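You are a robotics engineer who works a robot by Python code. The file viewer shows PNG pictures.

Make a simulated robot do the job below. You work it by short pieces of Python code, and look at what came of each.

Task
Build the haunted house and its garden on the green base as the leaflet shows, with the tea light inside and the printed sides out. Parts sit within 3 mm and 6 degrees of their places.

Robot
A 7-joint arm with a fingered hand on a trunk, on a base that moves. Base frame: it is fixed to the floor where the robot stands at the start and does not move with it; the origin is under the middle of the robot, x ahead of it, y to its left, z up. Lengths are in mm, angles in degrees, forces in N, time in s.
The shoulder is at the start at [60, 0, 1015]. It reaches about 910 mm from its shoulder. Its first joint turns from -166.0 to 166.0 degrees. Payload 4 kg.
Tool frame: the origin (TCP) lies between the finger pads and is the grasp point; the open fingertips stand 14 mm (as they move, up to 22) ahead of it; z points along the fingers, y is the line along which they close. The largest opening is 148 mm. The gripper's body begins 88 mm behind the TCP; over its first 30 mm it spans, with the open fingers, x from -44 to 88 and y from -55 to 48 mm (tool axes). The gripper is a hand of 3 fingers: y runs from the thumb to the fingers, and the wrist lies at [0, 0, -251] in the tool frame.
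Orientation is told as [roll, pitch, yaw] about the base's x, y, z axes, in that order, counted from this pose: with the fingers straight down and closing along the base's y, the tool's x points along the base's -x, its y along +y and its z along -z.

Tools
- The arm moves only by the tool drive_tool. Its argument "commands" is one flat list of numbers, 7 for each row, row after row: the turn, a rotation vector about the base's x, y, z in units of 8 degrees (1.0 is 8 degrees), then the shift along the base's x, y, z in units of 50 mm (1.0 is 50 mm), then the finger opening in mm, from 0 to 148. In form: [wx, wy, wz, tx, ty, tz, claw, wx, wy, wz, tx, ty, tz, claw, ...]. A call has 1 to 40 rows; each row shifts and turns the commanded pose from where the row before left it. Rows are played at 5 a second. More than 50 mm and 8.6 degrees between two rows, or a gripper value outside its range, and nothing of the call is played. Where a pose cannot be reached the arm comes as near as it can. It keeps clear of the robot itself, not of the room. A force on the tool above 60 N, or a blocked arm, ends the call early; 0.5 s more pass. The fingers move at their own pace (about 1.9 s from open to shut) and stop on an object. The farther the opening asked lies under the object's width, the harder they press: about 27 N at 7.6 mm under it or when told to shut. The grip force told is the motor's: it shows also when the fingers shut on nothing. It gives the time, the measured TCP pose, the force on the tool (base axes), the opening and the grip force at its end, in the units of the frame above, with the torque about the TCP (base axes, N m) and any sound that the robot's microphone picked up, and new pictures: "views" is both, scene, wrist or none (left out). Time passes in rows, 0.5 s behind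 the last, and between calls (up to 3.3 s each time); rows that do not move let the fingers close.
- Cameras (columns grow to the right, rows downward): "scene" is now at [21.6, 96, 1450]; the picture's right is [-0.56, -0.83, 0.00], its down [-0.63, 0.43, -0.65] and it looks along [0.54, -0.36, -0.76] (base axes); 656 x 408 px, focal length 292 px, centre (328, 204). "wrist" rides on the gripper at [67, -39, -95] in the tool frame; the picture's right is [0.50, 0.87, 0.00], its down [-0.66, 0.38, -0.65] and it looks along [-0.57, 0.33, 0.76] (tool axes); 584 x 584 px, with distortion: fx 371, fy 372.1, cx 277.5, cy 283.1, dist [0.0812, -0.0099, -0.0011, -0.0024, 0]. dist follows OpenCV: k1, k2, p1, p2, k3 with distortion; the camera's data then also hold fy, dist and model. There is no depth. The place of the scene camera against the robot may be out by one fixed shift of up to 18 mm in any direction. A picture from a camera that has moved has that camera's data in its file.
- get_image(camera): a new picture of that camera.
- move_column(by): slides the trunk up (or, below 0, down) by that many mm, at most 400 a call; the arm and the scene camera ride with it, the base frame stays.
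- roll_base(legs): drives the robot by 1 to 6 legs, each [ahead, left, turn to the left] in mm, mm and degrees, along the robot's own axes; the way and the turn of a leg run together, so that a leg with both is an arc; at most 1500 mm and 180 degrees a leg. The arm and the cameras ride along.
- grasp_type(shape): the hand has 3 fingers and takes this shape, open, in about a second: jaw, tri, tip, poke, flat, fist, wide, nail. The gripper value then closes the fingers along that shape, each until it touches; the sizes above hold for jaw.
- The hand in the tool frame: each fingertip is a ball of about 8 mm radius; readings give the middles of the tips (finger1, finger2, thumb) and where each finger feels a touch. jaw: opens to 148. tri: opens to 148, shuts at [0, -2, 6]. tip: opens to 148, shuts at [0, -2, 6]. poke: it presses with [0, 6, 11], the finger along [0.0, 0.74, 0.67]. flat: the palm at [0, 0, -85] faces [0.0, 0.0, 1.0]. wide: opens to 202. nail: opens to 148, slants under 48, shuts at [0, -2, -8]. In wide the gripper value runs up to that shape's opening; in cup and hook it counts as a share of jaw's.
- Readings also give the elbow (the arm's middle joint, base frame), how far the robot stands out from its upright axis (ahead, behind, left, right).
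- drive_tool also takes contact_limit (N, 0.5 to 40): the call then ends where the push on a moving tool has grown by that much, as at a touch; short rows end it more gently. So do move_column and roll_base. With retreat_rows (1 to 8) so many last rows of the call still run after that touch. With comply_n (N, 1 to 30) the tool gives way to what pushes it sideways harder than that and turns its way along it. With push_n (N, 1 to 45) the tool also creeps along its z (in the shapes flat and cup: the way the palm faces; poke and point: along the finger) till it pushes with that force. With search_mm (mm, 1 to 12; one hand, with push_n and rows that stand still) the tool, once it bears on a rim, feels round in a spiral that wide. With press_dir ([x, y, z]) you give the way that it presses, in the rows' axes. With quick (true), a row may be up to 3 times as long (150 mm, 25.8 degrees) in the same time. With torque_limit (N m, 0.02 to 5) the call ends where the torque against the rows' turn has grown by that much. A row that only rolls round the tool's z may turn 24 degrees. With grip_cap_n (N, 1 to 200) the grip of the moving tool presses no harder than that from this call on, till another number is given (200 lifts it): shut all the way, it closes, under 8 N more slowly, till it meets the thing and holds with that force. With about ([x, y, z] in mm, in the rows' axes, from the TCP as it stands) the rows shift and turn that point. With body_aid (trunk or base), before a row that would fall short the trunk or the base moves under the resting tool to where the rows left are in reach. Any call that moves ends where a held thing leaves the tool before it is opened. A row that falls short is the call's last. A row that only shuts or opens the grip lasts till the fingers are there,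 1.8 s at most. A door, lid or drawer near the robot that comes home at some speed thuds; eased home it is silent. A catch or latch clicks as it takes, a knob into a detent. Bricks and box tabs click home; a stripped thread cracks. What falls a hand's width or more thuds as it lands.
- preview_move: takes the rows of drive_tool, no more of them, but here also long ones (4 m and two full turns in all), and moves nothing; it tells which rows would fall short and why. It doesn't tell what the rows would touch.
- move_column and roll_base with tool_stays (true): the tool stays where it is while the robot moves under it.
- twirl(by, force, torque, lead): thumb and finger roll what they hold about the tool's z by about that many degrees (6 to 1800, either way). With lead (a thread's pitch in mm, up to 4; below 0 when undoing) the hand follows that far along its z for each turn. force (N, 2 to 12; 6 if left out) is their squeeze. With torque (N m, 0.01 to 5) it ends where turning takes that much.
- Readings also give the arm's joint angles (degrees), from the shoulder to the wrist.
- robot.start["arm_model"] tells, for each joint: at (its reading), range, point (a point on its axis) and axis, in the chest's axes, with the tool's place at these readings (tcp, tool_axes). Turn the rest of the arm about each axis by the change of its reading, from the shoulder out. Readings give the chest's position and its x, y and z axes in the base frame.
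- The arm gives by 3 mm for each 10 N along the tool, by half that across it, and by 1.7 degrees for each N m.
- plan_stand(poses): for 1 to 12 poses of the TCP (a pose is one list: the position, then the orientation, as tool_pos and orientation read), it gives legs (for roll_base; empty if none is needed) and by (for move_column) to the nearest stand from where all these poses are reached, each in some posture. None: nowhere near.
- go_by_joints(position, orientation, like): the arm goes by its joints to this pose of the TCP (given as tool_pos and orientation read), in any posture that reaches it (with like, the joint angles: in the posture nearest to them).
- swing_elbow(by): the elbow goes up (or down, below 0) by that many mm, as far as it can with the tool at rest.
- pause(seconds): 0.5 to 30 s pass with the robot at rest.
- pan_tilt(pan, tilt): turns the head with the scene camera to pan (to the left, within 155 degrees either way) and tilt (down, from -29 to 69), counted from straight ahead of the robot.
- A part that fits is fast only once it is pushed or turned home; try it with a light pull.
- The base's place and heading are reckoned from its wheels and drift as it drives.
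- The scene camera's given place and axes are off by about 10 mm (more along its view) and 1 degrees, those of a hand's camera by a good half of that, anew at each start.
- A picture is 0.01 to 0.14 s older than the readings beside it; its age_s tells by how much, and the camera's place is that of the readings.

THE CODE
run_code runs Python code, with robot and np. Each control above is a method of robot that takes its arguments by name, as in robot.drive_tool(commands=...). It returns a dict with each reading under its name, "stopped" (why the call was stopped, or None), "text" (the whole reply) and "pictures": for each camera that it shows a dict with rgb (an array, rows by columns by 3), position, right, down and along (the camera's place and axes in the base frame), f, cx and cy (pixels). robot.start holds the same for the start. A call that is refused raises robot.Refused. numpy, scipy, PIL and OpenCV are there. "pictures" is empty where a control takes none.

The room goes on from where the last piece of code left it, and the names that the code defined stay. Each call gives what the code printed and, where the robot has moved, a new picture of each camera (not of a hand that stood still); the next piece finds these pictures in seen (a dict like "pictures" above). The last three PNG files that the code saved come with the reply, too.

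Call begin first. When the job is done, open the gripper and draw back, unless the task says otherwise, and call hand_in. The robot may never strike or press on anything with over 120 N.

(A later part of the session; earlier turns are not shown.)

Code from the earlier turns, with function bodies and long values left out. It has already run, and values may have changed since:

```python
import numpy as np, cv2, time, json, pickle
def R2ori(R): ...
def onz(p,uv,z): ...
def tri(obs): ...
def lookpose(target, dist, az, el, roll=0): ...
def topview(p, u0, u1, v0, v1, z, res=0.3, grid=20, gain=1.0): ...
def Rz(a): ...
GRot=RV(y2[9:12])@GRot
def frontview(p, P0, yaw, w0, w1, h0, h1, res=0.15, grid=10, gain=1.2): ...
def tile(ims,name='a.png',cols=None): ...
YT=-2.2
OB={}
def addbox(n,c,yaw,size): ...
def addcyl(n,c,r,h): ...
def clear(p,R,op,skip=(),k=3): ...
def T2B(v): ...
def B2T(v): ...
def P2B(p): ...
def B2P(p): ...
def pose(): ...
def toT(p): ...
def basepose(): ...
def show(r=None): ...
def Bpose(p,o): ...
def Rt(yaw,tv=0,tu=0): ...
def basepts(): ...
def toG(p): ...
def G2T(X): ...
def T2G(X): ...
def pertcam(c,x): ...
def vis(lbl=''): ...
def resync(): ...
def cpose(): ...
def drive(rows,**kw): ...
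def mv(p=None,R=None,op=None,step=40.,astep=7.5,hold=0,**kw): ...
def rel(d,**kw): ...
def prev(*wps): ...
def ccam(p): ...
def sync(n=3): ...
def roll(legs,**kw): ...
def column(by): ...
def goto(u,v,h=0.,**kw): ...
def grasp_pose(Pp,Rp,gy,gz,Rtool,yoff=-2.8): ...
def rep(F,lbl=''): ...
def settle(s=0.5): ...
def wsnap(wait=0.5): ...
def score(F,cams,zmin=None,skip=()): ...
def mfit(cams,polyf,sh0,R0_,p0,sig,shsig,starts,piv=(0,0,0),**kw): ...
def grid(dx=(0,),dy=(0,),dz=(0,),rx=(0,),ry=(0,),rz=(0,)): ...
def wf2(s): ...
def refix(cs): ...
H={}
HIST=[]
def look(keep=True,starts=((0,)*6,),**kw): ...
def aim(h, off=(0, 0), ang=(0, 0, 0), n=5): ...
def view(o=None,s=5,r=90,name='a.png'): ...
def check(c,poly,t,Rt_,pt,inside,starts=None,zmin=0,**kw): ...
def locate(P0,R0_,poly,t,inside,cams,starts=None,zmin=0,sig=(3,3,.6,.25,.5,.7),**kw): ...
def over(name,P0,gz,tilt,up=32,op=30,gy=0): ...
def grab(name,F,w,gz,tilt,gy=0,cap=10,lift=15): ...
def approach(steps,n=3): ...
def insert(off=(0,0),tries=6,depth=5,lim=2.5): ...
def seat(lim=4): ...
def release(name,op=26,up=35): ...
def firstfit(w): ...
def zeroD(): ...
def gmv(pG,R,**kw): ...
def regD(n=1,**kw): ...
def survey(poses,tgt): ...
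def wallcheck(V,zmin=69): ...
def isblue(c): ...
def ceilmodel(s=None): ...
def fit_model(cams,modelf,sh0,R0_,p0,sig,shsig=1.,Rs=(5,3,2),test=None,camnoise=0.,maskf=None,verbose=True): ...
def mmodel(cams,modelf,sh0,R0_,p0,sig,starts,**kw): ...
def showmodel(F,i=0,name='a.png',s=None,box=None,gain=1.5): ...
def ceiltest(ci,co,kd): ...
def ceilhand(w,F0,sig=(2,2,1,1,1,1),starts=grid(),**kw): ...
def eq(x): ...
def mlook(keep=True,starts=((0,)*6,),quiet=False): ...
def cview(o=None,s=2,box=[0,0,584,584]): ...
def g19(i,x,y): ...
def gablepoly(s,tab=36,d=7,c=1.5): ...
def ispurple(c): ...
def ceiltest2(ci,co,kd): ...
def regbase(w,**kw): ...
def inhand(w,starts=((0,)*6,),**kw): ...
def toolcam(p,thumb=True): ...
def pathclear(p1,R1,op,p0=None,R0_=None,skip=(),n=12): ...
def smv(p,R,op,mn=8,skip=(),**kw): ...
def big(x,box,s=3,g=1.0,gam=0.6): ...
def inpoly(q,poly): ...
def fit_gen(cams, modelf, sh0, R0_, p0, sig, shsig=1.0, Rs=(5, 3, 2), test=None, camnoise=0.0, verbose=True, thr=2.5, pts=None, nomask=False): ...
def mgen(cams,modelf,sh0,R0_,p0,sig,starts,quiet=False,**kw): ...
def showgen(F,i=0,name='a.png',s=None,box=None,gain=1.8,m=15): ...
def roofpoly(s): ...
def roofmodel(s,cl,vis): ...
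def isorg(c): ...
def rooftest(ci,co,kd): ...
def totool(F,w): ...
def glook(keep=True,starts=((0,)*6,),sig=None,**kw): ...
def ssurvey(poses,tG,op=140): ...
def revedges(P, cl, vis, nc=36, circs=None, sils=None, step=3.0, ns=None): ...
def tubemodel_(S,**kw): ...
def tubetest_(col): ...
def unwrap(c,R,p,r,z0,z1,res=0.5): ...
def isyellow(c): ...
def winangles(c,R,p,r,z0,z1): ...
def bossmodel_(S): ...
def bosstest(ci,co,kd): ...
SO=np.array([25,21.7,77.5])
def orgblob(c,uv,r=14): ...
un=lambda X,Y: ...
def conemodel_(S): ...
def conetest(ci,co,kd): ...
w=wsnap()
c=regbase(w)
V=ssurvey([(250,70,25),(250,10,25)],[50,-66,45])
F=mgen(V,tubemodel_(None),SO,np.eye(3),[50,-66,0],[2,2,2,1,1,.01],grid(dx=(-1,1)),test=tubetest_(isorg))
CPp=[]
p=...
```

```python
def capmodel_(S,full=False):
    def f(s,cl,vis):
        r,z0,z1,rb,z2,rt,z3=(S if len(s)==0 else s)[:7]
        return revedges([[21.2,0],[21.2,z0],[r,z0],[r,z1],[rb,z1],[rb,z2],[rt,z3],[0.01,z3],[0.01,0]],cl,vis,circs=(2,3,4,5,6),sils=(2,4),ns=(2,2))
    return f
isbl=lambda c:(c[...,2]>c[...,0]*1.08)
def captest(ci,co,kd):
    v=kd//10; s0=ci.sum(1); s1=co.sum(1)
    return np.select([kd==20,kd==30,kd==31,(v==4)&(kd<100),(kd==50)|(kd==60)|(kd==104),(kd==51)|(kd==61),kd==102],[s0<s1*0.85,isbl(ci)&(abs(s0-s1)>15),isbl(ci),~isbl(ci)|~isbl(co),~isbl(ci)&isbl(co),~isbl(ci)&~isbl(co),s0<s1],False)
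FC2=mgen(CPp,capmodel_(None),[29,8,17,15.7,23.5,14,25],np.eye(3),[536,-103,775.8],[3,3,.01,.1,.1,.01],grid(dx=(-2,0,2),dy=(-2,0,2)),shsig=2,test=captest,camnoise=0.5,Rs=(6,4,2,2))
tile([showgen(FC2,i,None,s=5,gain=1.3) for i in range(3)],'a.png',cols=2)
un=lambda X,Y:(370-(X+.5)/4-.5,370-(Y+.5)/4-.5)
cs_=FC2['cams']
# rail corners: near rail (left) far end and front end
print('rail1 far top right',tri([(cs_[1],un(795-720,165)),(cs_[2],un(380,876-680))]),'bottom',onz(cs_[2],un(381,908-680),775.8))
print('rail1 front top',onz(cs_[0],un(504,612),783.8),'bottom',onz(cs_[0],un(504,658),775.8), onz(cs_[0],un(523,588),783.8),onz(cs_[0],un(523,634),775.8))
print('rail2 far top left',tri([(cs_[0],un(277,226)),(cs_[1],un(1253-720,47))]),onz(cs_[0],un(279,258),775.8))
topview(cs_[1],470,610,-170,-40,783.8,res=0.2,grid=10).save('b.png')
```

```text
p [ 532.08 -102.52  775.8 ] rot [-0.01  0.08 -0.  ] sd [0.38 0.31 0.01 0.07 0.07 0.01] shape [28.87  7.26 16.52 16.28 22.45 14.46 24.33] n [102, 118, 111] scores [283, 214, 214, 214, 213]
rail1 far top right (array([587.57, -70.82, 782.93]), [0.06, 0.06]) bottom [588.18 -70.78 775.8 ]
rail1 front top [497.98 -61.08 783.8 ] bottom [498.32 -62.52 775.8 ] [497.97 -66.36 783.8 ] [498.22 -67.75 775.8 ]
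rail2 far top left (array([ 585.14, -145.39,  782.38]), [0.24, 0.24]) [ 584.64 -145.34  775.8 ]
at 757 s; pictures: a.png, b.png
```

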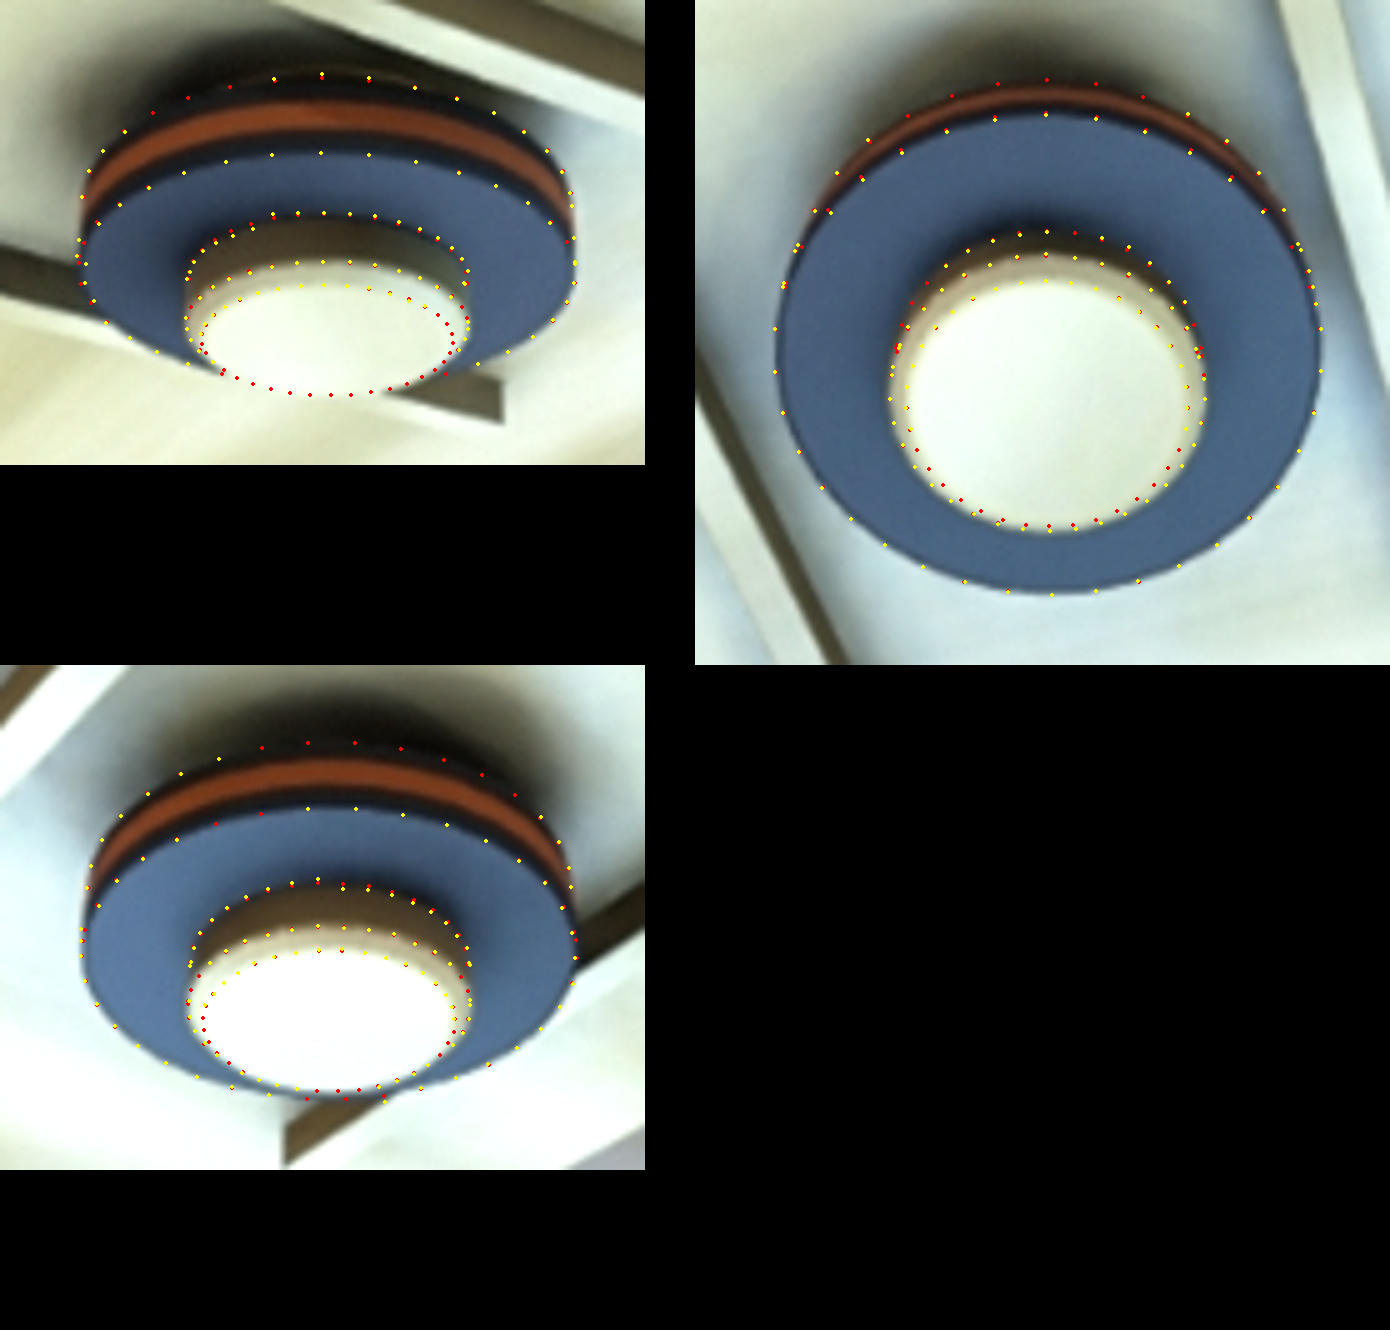

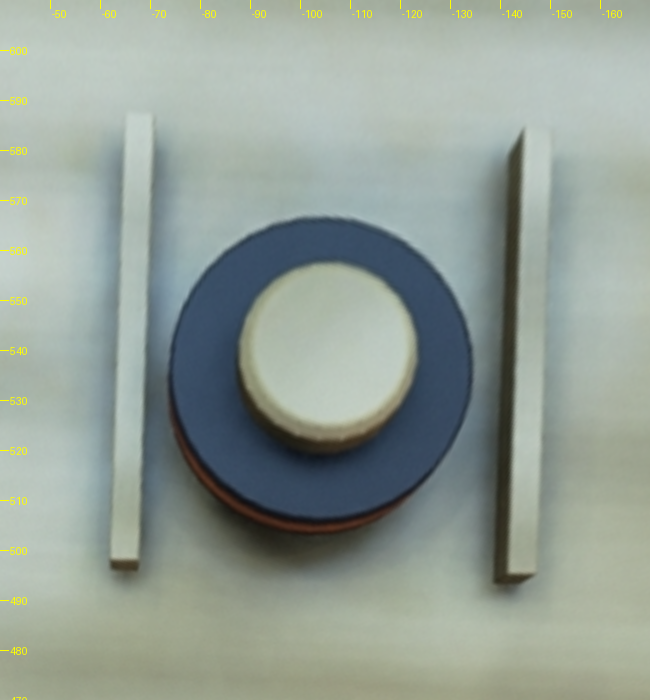

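```python
SC=FC2['sh'].copy(); PC=FC2['p'].copy()
addbox('rail1',[543,-66.6,774.8],-2.2,[90,5.5,8]); addbox('rail2',[540,-146.2,774.8],-2.2,[90,5.5,8]); addcyl('cap',PC,29,24.5)
Rg=Rt(-24.2,0); gz=13.0; pg=PC+[0,0,gz+6]; print(clear(pg,Rg,61,['cap']))
smv([500,-110,900],Rg,140); mv(op=61,hold=5); smv(pg+[0,0,32],Rg,61,step=20,hold=1)
w=wsnap(); F=mgen([w],capmodel_(SC),[],np.eye(3),PC,[2,2,1.5,.2,.2,.01],grid(dx=(-1.5,1.5)),test=captest); print(totool(F,w)[1])
pg=F['p']+[0,0,gz+6]+(w['cp']-w['tp'])
mv(pg+[0,0,12],step=5,hold=1)
w=wsnap(); F=mgen([w],capmodel_(SC),[],np.eye(3),F['p'],[2,2,1.5,.2,.2,.01],grid(dx=(-1.5,1.5)),test=captest); print(totool(F,w)[1])
showgen(F,0,'a.png',s=4,gain=1.2)
```

```text
[(-1.2, 'rail1'), (-0.3, 'rail2'), (3.3, 'tray')]
p [ 532.77 -101.47  775.46] rot [-0.05  0.18 -0.  ] sd [0.11 0.05 0.14 0.13 0.12 0.01] shape [] n [125] scores [89, 88]
[ 0.93 -0.55 52.75]
p [ 531.94 -102.12  774.79] rot [-0.03  0.2  -0.  ] sd [0.13 0.05 0.14 0.13 0.12 0.01] shape [] n [115] scores [79, 77]
[ 0.87 -1.71 32.3 ]
at 765 s; pictures: scene, wrist, a.png
```

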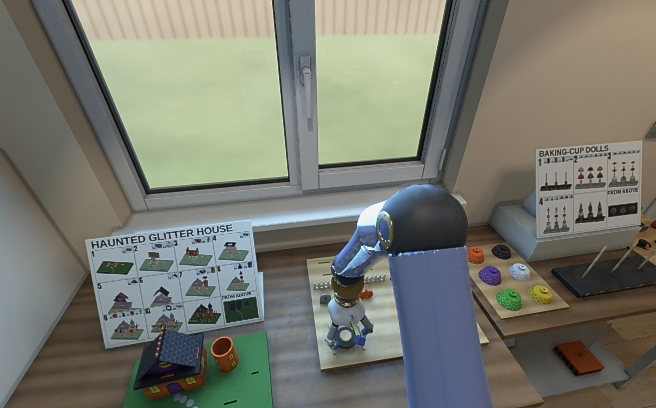

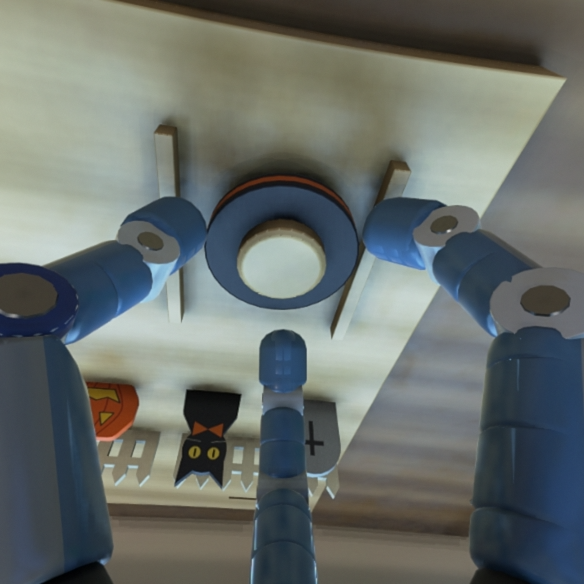

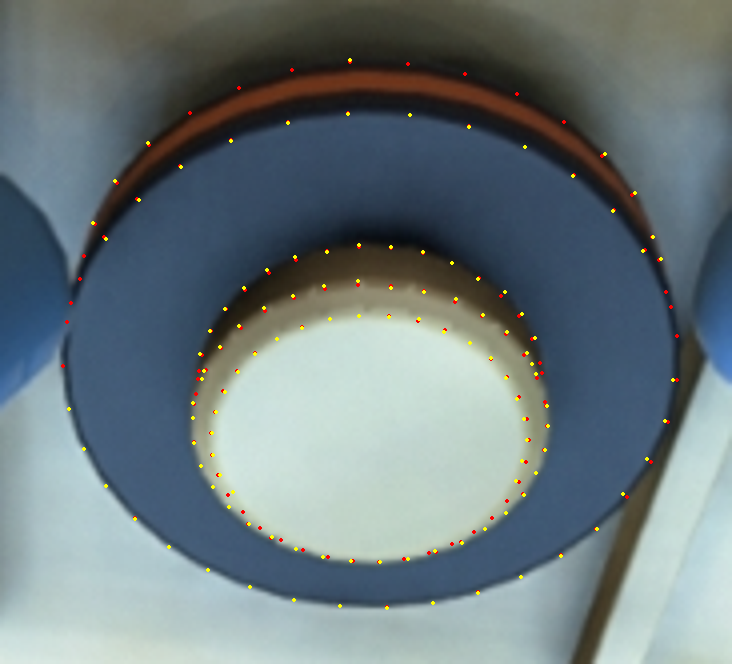

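```python
pg2=F['p']-w['tR']@[-0.3,0.4,gz+6]+(w['cp']-w['tp']); print(pg,pg2); pg=0.3*pg+0.7*pg2
mv([pg[0],pg[1],cpose()[0][2]],step=3); r=mv(pg,step=2,contact_limit=2,hold=1); show()
w=wsnap(); F=mgen([w],capmodel_(SC),[],np.eye(3),F['p'],[2,2,1.5,.2,.2,.01],grid(dx=(-1.5,1.5)),test=captest); Rh0,ph0=totool(F,w); print(ph0,w['F'])
if ph0[2]<20.6:
    r=rel([0,0,0],op=40,hold=3,grip_cap_n=12); show()
    r=rel([0,0,15],step=2,contact_limit=6,hold=1); show()
    w=wsnap(); tc=toolcam(w)
    F=mgen([tc],capmodel_(SC),[],Rh0,ph0,[2,2,2,2,2,.01],grid(dx=(-1,1),dy=(-1,1)),test=captest); showgen(F,0,'a.png',s=3,gain=1.2)
```

```text
[ 531.12 -102.89  793.05] [ 529.23 -104.4   791.76]
t 768.1 pos [ 532.07 -101.8   797.7 ] ori [ -0.2   -0.1  -24.09] F [-0.05 -0.67  1.8 ] Tq [0.03 0.02 0.05] open 60.4 grip 0.1 stop stopped in row 8: the force on the tool changed by as much as was asked; the commanded pose now lies on the row's line, as far along as the tool got q [4.4, 38.2, 7.4, 115.2, -10.6, 27.3, -55.0] ('touch', [[32.4, 22.9, 14.6], None, None])
p [ 532.6  -101.97  775.92] rot [-0.    0.15 -0.  ] sd [0.14 0.05 0.13 0.13 0.13 0.01] shape [] n [111] scores [71, 70]
[-0.95  0.7  21.53] [-0.1  -0.82  1.39]
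at 769 s; pictures: scene, wrist
```

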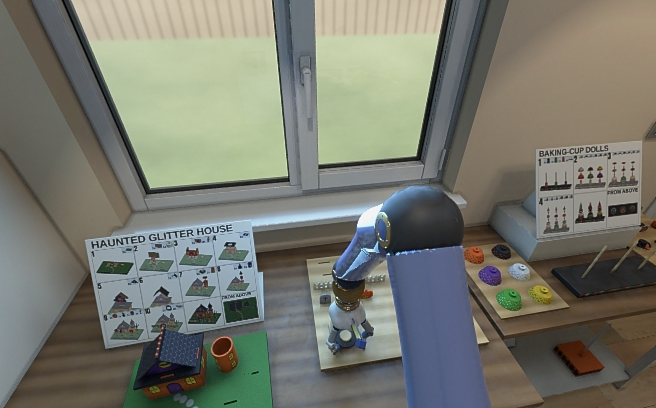

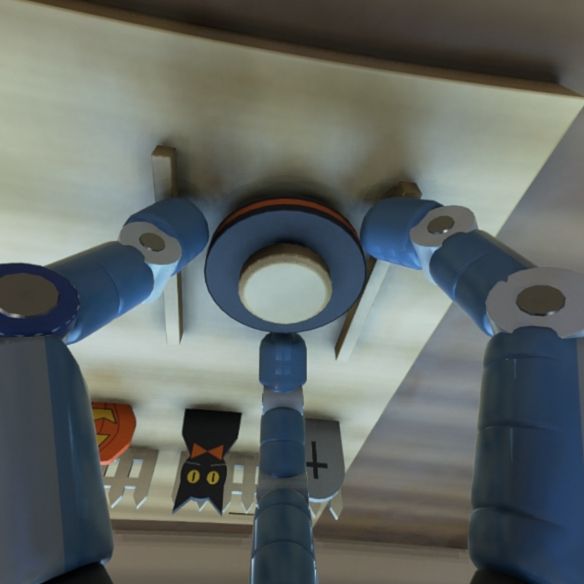

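```python
rel([0,0,0.3]); r=rel([0,0,0],op=40,hold=3,grip_cap_n=6); show()
r=rel([-36,-1.5,0.8],step=3,contact_limit=4,hold=1); show()
r=rel([0,0,-0.8]); r=rel([0,0,0],op=64,hold=3); rel([0,0,3],hold=1)
w=wsnap(); F=mgen([w],capmodel_(SC),[],np.eye(3),w['tp']+w['tR']@[0,0,24],[2,2,1.5,.2,.2,.01],grid(dx=(-1.5,1.5),dy=(-1.5,1.5)),test=captest); print(totool(F,w)[1])
```

```text
t 770.4 pos [ 532.27 -101.5   797.2 ] ori [ -0.2   -0.2  -24.19] F [ 0.15 -0.15  0.57] Tq [0.01 0.05 0.04] open 53.7 grip 6.3 stop None q [4.3, 38.2, 7.4, 115.2, -10.6, 27.1, -54.9] ('touch', [[25.5, 13.3, 5.9], [-24.8, 13.9, 4.5], [0.4, -27.8, 6.0]])
t 773.4 pos [ 496.   -102.37  798.5 ] ori [ -0.2   -0.2  -24.19] F [-0.25  0.33  0.3 ] Tq [-0.01  0.01  0.  ] open 53.4 grip 6.2 stop None q [4.2, 34.6, 7.0, 122.9, -11.0, 22.9, -54.1] ('touch', [[26.0, 14.1, 5.7], [-25.2, 14.5, 5.8], [0.7, -28.3, 6.1]])
p [ 496.24 -102.07  775.81] rot [0.01 0.31 0.  ] sd [0.1  0.04 0.09 0.12 0.11 0.01] shape [] n [125] scores [85, 85, 84, 84]
[-0.42  0.52 23.76]
at 777 s; pictures: scene, wrist
```

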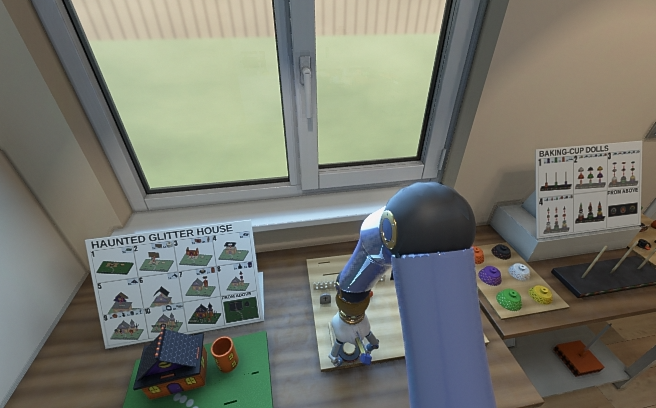

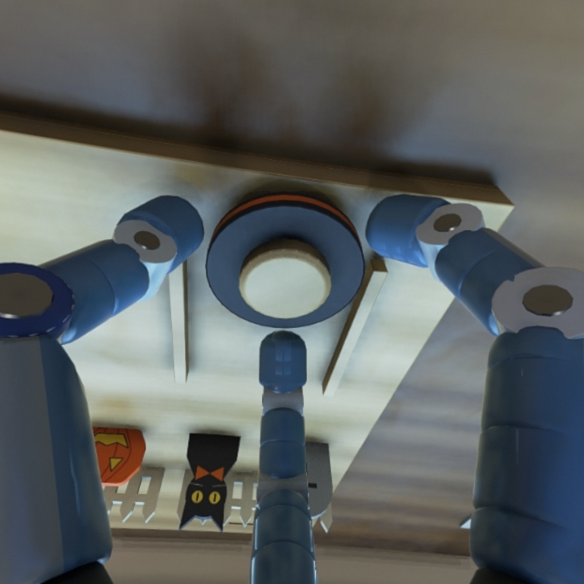

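```python
r=rel([0,0,-5.8],step=2,contact_limit=2,hold=1); show()
w=wsnap(); F=mgen([w],capmodel_(SC),[],np.eye(3),F['p'],[2,2,1.5,.2,.2,.01],grid(dx=(-1.5,1.5)),test=captest); Rh0,ph0=totool(F,w); print(ph0,w['F'])
r=rel([0,0,0],op=35,hold=3,grip_cap_n=12); show()
r=rel([0,0,20],step=2,contact_limit=6,hold=1); show()
w=wsnap(); tc=toolcam(w)
F=mgen([tc],capmodel_(SC),[],Rh0,ph0,[2,2,2,2,2,.01],grid(dx=(-1,1),dy=(-1,1)),test=captest); showgen(F,0,'a.png',s=4,gain=1.2)
```

```text
t 777.7 pos [ 495.   -101.81  794.8 ] ori [ -0.3   -0.2  -24.19] F [ 1.02 -0.88  0.3 ] Tq [ 0.   -0.01 -0.01] open 63.8 grip 0.0 stop None q [4.0, 35.2, 6.9, 122.8, -11.2, 22.5, -53.9]
p [ 496.48 -102.66  776.05] rot [-0.01  0.24 -0.  ] sd [0.09 0.04 0.09 0.12 0.11 0.01] shape [] n [119] scores [81, 80]
[-1.05 -0.13 18.54] [-0.02  0.47  0.16]
t 779.5 pos [ 495.   -101.81  794.7 ] ori [ -0.2   -0.2  -24.19] F [-0.25 -0.17  0.51] Tq [0.01 0.01 0.  ] open 53.3 grip 12.3 stop None q [4.0, 35.2, 6.9, 122.8, -11.2, 22.5, -53.9] ('touch', [[24.4, 13.5, 5.8], [-24.8, 13.8, 6.5], [1.1, -29.2, 5.4]])
t 781.9 pos [ 495.42 -103.59  814.4 ] ori [ -0.2   -0.2  -24.19] F [-0.58  0.08 -0.1 ] Tq [ 0.   -0.01  0.02] open 53.4 grip 12.1 stop None q [5.1, 32.1, 7.9, 123.3, -10.6, 25.2, -54.7] ('touch', [[25.3, 13.9, 6.0], [-25.0, 13.1, 6.0], [0.0, -29.0, 4.0]])
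p [-0.66  0.12 17.84] rot [-179.84   -1.26  155.83] sd [0.11 0.04 0.09 0.13 0.14 0.01] shape [] n [100] scores [75, 75, 75, 74]
at 782 s; pictures: scene, wrist, a.png
```

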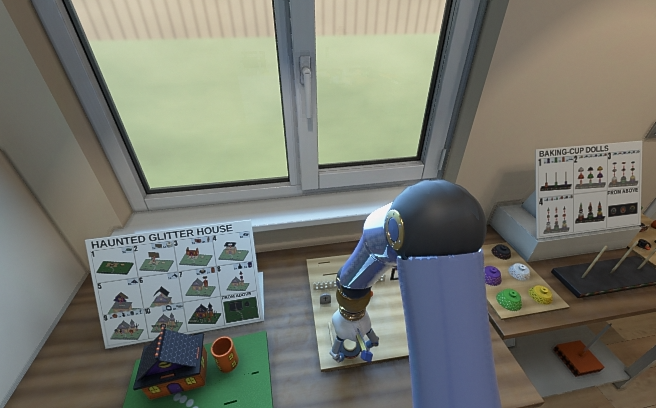

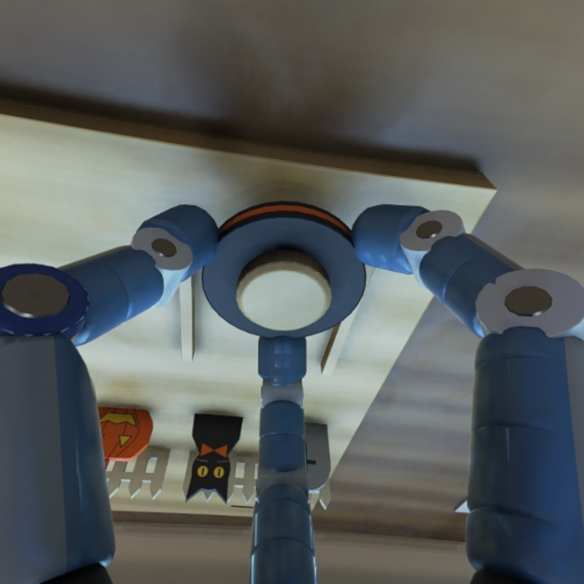

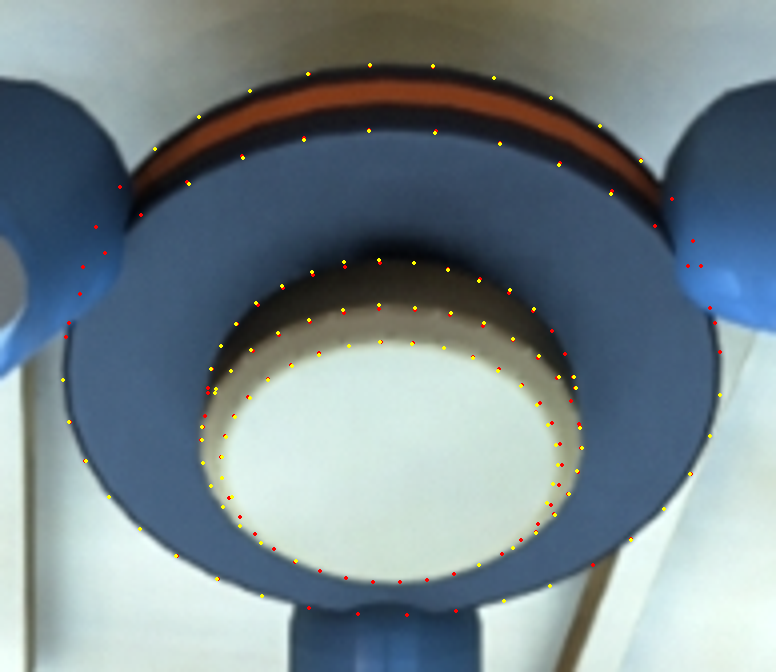

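```python
def setyaw(Rh,yaw):
    # turn a round part's frame about its own axis so that the tool's yaw in G comes out as asked
    y0=R2ori(Rh.T)[2]; return Rh@Rz(y0-yaw)
H.clear(); H.update(R=setyaw(F['R'],0),p=F['p'],model=capmodel_(SC),test=captest,d=0.,Rt=np.eye(3),pt=np.array([49.8,-65.6,70.75]),sig=[1,1,.7,.7,.7,.01]); HIST.clear(); OB.pop('cap')
Rd=GRot@H['R'].T; pd=G2T(H['pt'])-Rd@H['p']; print(R2ori(Rd),pd,clear(pd,Rd,70),clear(pd,Rd,54))
p=cpose()[0]; mv([p[0],p[1],930],step=15); smv([pd[0],pd[1]-30,930],Rd,35,step=30); smv(pd+[0,0,50],Rd,35,step=15,hold=1)
def tubechk(o,S=SO,p=(49.8,-65.6,0.9),test=tubetest_(isorg),name='a.png'):
    Ft=mgen([o['c']],tubemodel_(S),[],np.eye(3),p,[1.5,1.5,.5,.3,.3,.01],grid(),test=test,quiet=True,Rs=(3,2)); top=Ft['p']+Ft['R']@[0,0,S[2]]; print('   tube top',top,'sc',int(Ft['score']))
    if name: showgen(Ft,0,name,s=4,gain=1.3,m=30)
    return top
o=glook(coarse=3); tubechk(o)
```

```text
[ 0.38 -1.27  3.22] [528.25 204.05 867.94] [(9.9, 'tubeO'), (17.8, 'hceil'), (20.4, 'hroof1')] [(2.5, 'tubeO'), (21.7, 'hceil'), (22.2, 'hroof1')]
pos [ 2.82  0.78 50.22] ang [ 0.35 -1.35 -0.12] D [ 2.72  1.26 -0.11] hand [-0.59 -0.26 17.51] [-179.66   -0.3  -179.99] sc 69 nb 82 sd [0.54 0.43 0.22] F [-0.05  0.02 -0.07]
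   tube top [ 49.72 -65.65  78.99] sc 61
at 788 s; pictures: scene, wrist, a.png
```

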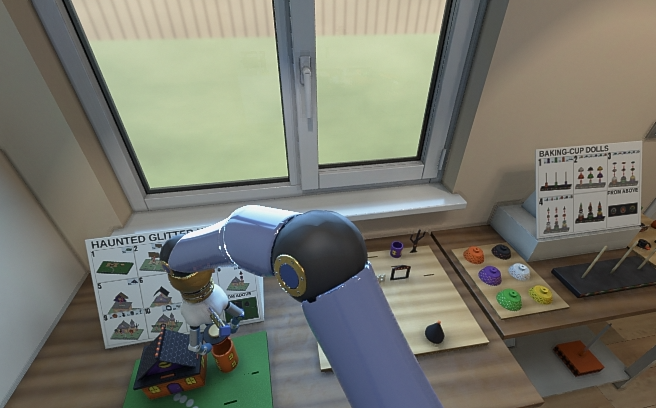

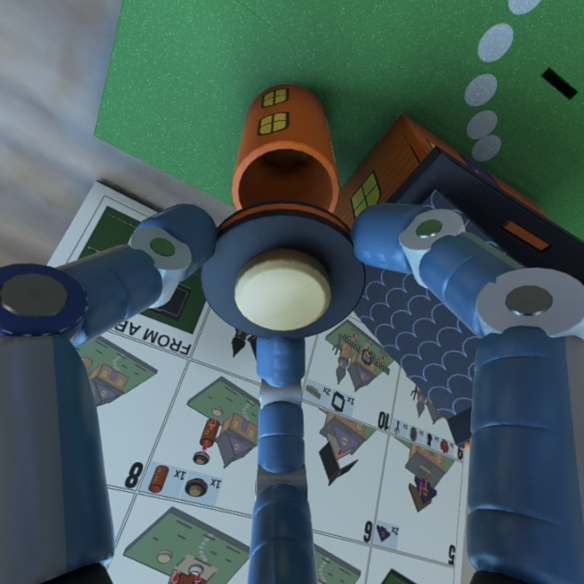

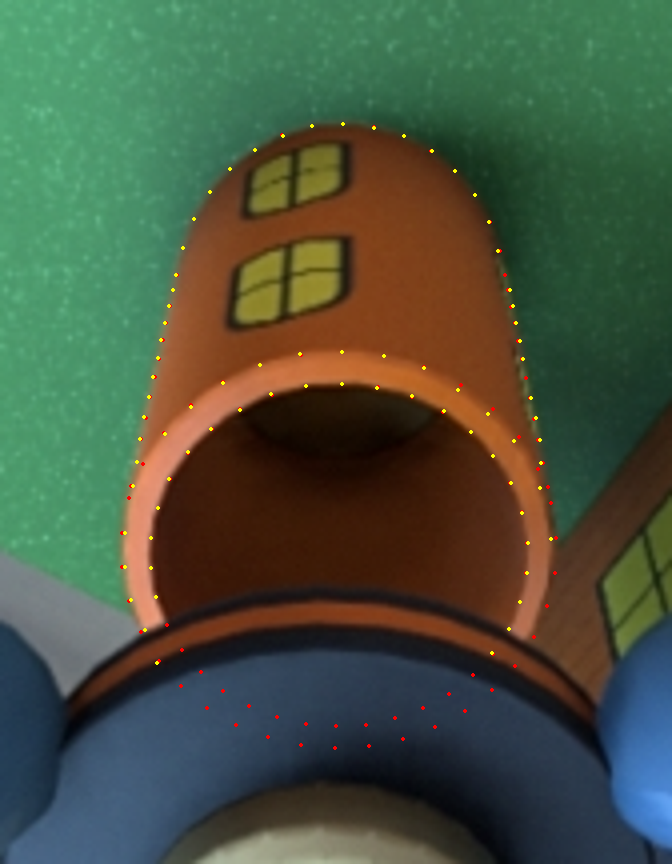

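```python
for h in (28,18,12):
    r=mv(*aim(h,n=3),step=8,hold=1,contact_limit=2.5); o=glook(); tubechk(o,name=None)
    if r['stopped']: break
if not r['stopped']:
    p,R=aim(-2,n=3); p0=cpose()[0]; mv([p[0],p[1],p0[2]],step=3)
    r=mv(p,step=1,contact_limit=3); show(); o=glook(keep=False)
```

```text
pose off by 4.7 mm 0.5 deg
pos [-1.28  2.04 27.42] ang [-0.16  0.15 -0.15] D [ 1.76  3.36 -0.51] hand [-0.34 -0.37 17.69] [-179.99   -0.18 -179.99] sc 64 nb 94 sd [0.38 0.35 0.15] F [-0.12  0.16 -0.1 ]
   tube top [ 49.66 -65.86  78.87] sc 47
pos [-0.25  0.39 17.61] ang [-0.73  0.06 -0.16] D [ 1.84  2.89 -0.53] hand [-0.54 -0.5  17.86] [ 179.46   -0.1  -179.99] sc 63 nb 76 sd [0.36 0.37 0.15] F [ 0.2  -0.26 -0.17]
   tube top [ 49.59 -65.82  78.87] sc 36
pos [ 0.07  0.28 11.3 ] ang [ 0.42 -0.44  0.19] D [ 1.79  2.67 -1.03] hand [-0.88 -0.42 17.91] [ 179.81    0.16 -179.99] sc 65 nb 80 sd [0.33 0.32 0.14] F [ 0.19 -0.03 -0.54]
   tube top [ 49.85 -65.86  78.49] sc 31
t 796.5 pos [527.95 204.89 868.3 ] ori [ 0.6  -0.2   3.41] F [ 1.1 -0.3  1.5] Tq [-0.01 -0.01  0.02] open 53.9 grip 12.4 stop stopped in row 14: the force on the tool changed by as much as was asked; the commanded pose now lies on the row's line, as far along as the tool got q [-23.5, 43.3, 20.4, 89.6, -17.8, 49.8, -43.2] ('touch', [[25.8, 13.6, 4.7], [-24.7, 13.7, 4.6], [0.8, -29.2, 5.2]])
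pos [ 0.41 -0.28  0.2 ] ang [-0.26  0.16  0.18] D [ 2.09  2.69 -0.43] hand [-0.84 -0.53 17.54] [ 179.18   -0.48 -179.99] sc 68 nb 71 sd [0.34 0.29 0.13] F [0.44 0.07 1.32]
at 797 s; pictures: scene, wrist
```

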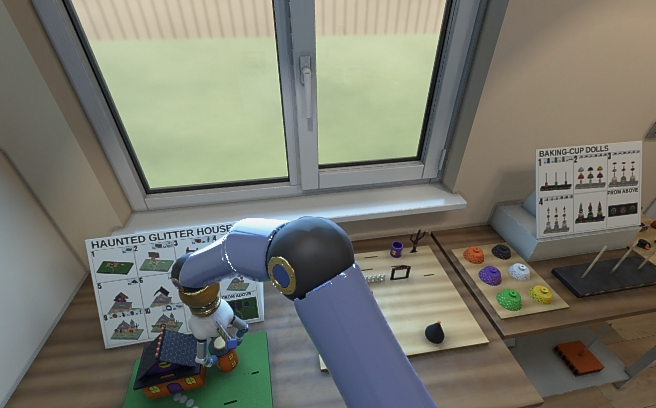

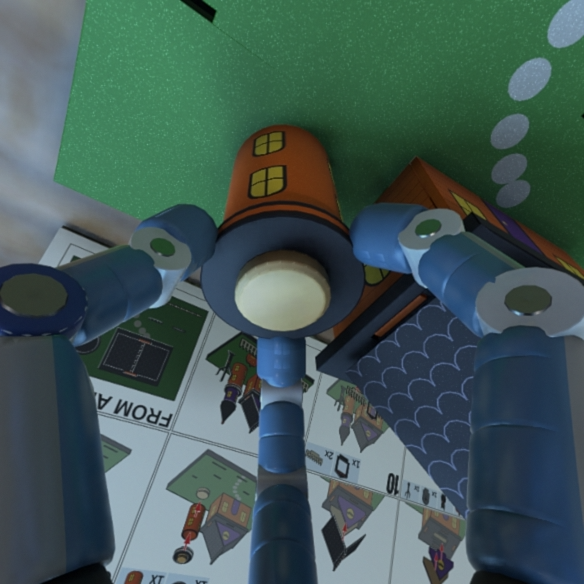

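```python
r=rel([0,0,0],op=68,hold=3); rel([0,0,40],step=8,hold=1)
w=wsnap(); c=regbase(w)
F=mgen([c],capmodel_(SC),[],np.eye(3),H['pt'],[2,2,2,1,1,.01],grid(dx=(-1,1)),test=captest); CAPG=F['p'].copy()
showgen(F,0,'a.png',s=4,gain=1.3,m=40); addcyl('capT',G2T([50,-66,78]),29,17.5)
smv([500,130,960],Rt(0,0),68); smv([480,-113,980],Rt(-30,0),68); sync(); print(basepose())
print(robot.plan_stand(poses=[Bpose([813.6,-358.5,812],Rt(-60,-9))]).get('text','')[:300])
```

```text
pose off by 4.8 mm 0.4 deg
reg [ 0.39 -0.18  0.53 -0.06 -0.13  0.07] sd [0.5  0.4  0.21 0.09 0.11 0.04] n [18, 57, 0, 16] med 0.10
p [ 50.27 -65.72  70.92] rot [-0.18 -0.37  0.  ] sd [0.13 0.08 0.15 0.18 0.19 0.01] shape [] n [122] scores [86, 85]
pose off by 4.5 mm 0.2 deg
[  57.97 -113.33    0.21]
legs: None
by: None
at 808 s; pictures: scene, wrist, a.png
```

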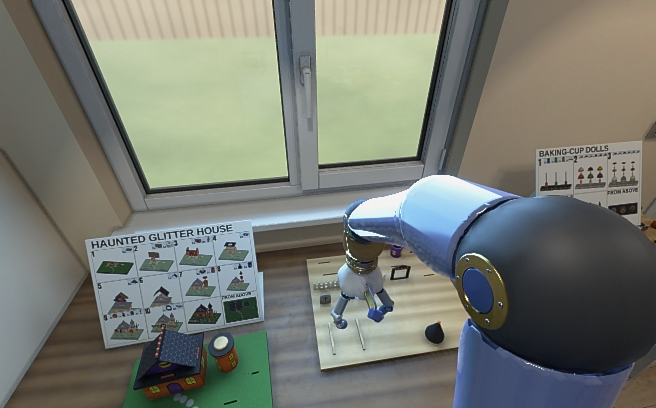

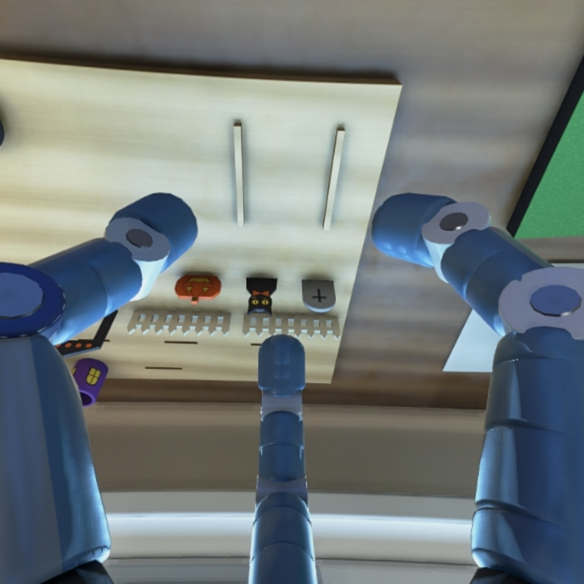

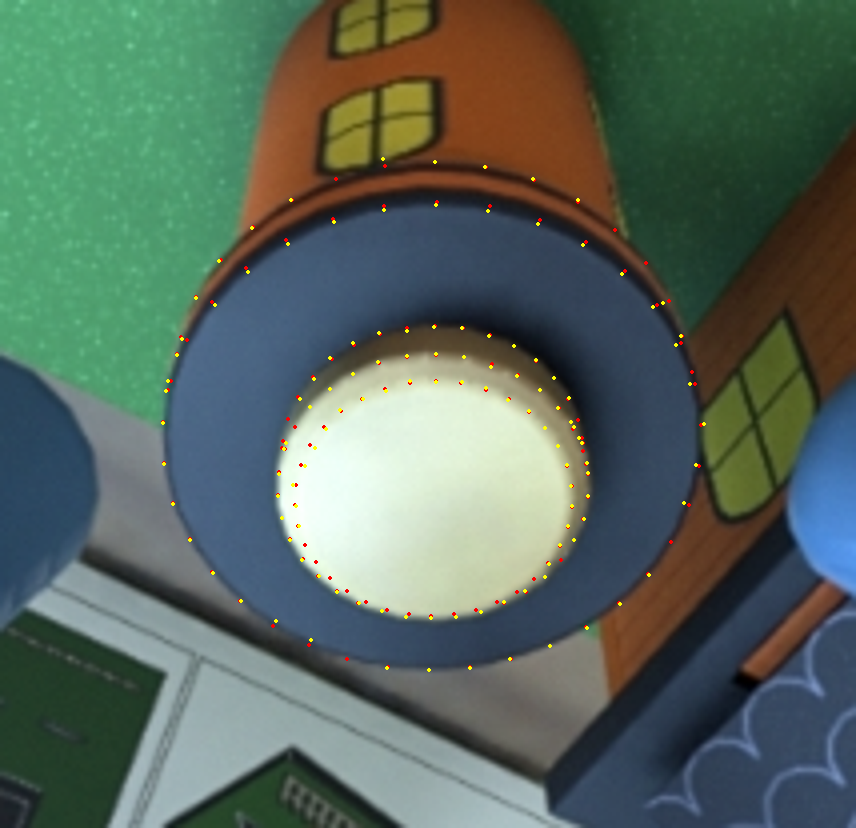

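```python
goto(20,-113); goto(20,-298); goto(58,-298); sync()
print(prev(([813.6,-358.5,900],Rt(-60,-11)),([813.6,-358.5,812],Rt(-60,-11))))
print(robot.plan_stand(poses=[Bpose([813.6,-358.5,812],Rt(-60,-11))]).get('text','')[:300])
print(Rt(-60,-11)[:,2])
```

```text
base [  18.64 -114.94   -0.59] None
base [  18.2  -294.96    0.41] None
base [  57.97 -295.45    0.21] None
every row is in reach
legs: None
by: None
[ 0.19  0.   -0.98]
at 815 s; pictures: scene, wrist
```

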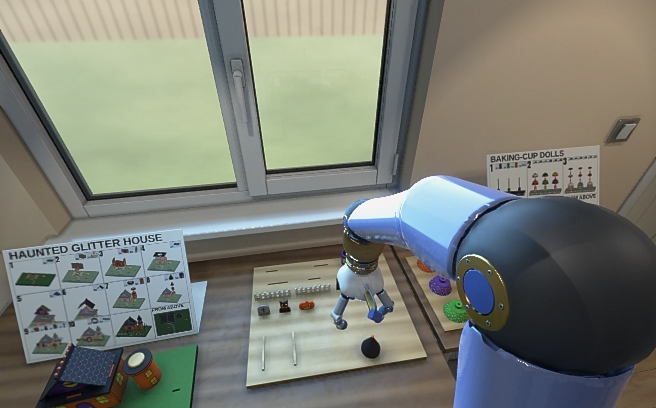

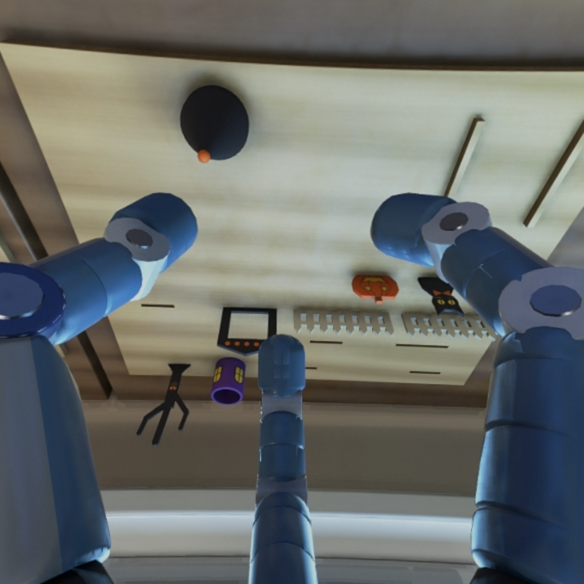

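```python
mv(op=140,hold=3)
p,R=lookpose(G2T([-20,-40,0]),300,70,55); print(p,prev((p,R))); smv(p,R,140)
w=wsnap(); c=regbase(w,coarse=8); refix([c]); w=wsnap(); c=regbase(w); print('D',c['tp']-T2G(w['cp']))
smv([560,-200,960],Rt(-30,0),140)
PP=[]
for tg,dist,az,el in [([812,-385,820],260,-35,35),([812,-390,825],250,-2,25),([812,-385,820],260,28,40)]:
    p,R=lookpose(np.array(tg,float),dist,az,el); print(p,prev((p,R)),clear(p,R,140))
    smv(p,R,140); PP.append(wsnap())
tile([big(x,(150,170,410,400),3,gam=.7) for x in PP],'a.png',cols=2)
```

```text
[423.14 136.49 919.01] every row is in reach
reg [ 1.86 -1.67 -0.32  0.01 -0.09 -0.08] sd [0.23 0.15 0.17 0.04 0.05 0.01] n [175, 92, 0, 100] med 0.08
frame yaw -0.22 base now [  57.38 -296.06   -0.01]
reg [ 1.04  0.28 -0.37  0.03 -0.1   0.12] sd [0.24 0.16 0.18 0.04 0.05 0.01] n [175, 87, 0, 101] med 0.08
D [ 0.08 -0.06 -2.53]
[ 727.07 -322.64  895.45] every row is in reach [(36.7, 'tree'), (47.4, 'gate'), (67.1, 'fence2')]
[ 704.37 -383.88  876.79] every row is in reach [(22.5, 'gate'), (31.0, 'tree'), (58.0, 'fence2')]
[ 724.04 -429.09  904.34] every row is in reach [(24.1, 'tree'), (63.7, 'gate'), (85.7, 'tubeP')]
at 829 s; pictures: scene, wrist, a.png
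```

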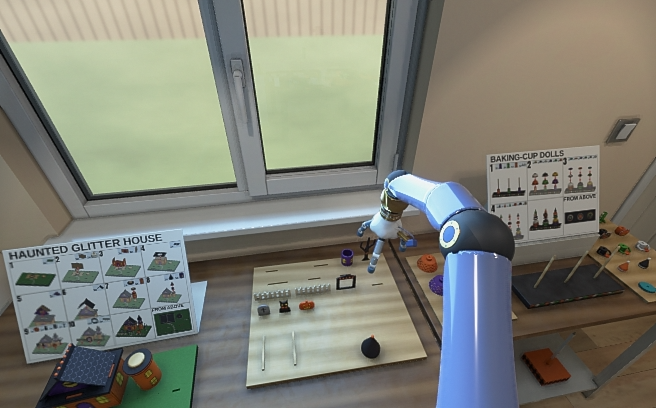

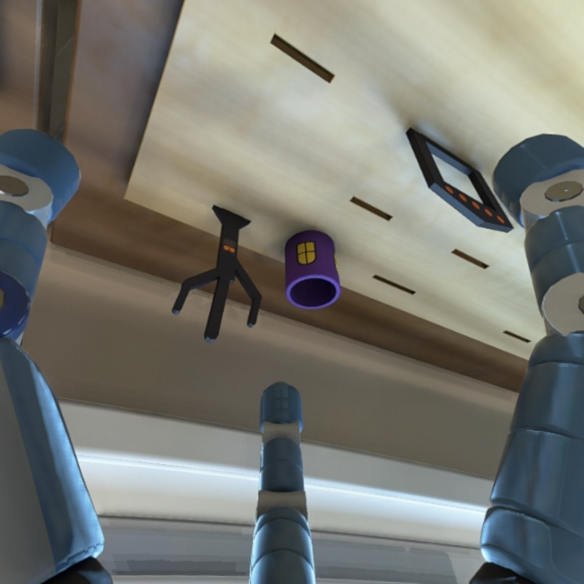

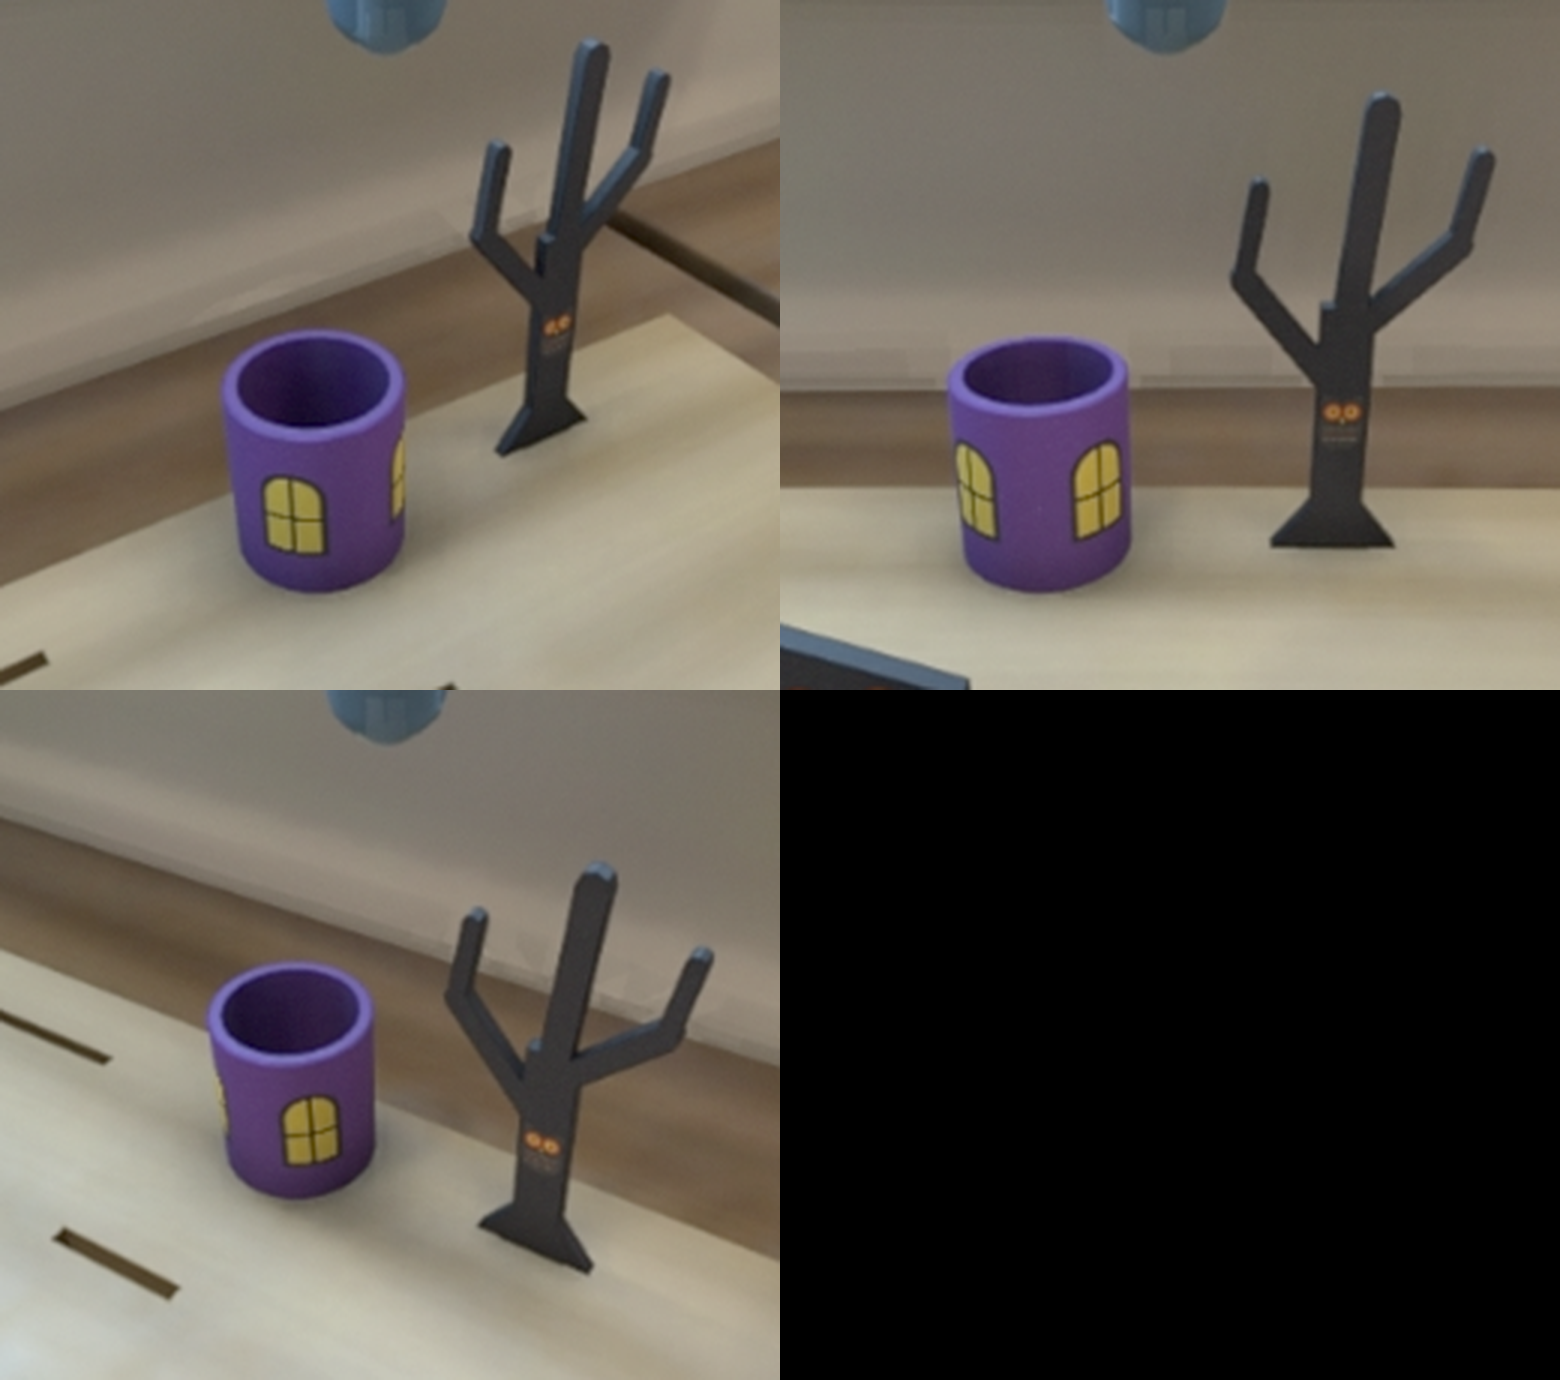

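```python
ispur=lambda c:(c[...,2]>c[...,1]*1.35)&(c[...,0]>c[...,1]*1.05)&(c[...,2]>c[...,0]*1.1)
FP_=mgen(PP,tubemodel_(None),[20,16.7,44],np.eye(3),[813.6,-358.5,776.3],[4,4,2,.2,.2,.01],grid(dx=(-4,0,4),dy=(-3,0,3)),shsig=[2,2,4],test=tubetest_(ispur),camnoise=0.5,Rs=(7,4,2,2))
for c in FP_['cams']: print(winangles(c,np.eye(3),FP_['p'],FP_['sh'][0],2,FP_['sh'][2]-2)[0])
tile([showgen(FP_,i,None,s=5) for i in range(3)],'a.png')
cs_=FP_['cams']; un=lambda X,Y:(410-(X+.5)/3-.5,400-(Y+.5)/3-.5)
fl=tri([(cs_[0],un(502,457)),(cs_[1],un(1270-780,547)),(cs_[2],un(478,1226-690))]); fr=tri([(cs_[0],un(587,420)),(cs_[1],un(1396-780,547)),(cs_[2],un(589,1275-690))]); print(fl,fr)
print(tri([(cs_[0],un(558,324)),(cs_[1],un(1342-780,412)),(cs_[2],un(542,1142-690))]))
Ptree=(fl[0]+fr[0])/2; print(Ptree)
frontview(cs_[1],Ptree,YT,-40,40,-5,115,res=0.12,grid=10,gain=2.0).save('b.png')
for tl in(-6,-7,-8,-9,-10): print(tl,prev(([FP_['p'][0]-30,FP_['p'][1],900],Rt(-60,tl)),([FP_['p'][0],FP_['p'][1],812],Rt(-60,tl)))[:80])
```

```text
p [ 810.52 -359.52  775.83] rot [-0.04  0.12 -0.  ] sd [0.62 0.3  0.61 0.08 0.11 0.01] shape [19.93 16.69 45.38] n [102, 87, 108] scores [255, 255, 255, 255, 255]
[(np.float64(132.7), 38, 0.66), (np.float64(215.1), 18, 0.26)]
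[(np.float64(131.3), 41, 0.42), (np.float64(223.2), 37, 0.63)]
[(np.float64(222.3), 37, 0.69)]
(array([ 807.05, -413.08,  775.13]), [0.11, 0.29, 0.2]) (array([ 806.1 , -442.67,  774.88]), [0.35, 0.45, 0.13])
(array([ 805.86, -427.72,  812.22]), [0.09, 0.07, 0.14])
[ 806.58 -427.88  775.  ]
-6 would fall short: row 2 (row 2: the arm is stretched; short by 9.0 mm and 0.0 de
-7 every row is in reach
-8 every row is in reach
-9 every row is in reach
-10 every row is in reach
at 829 s; pictures: scene, wrist, a.png, b.png
```

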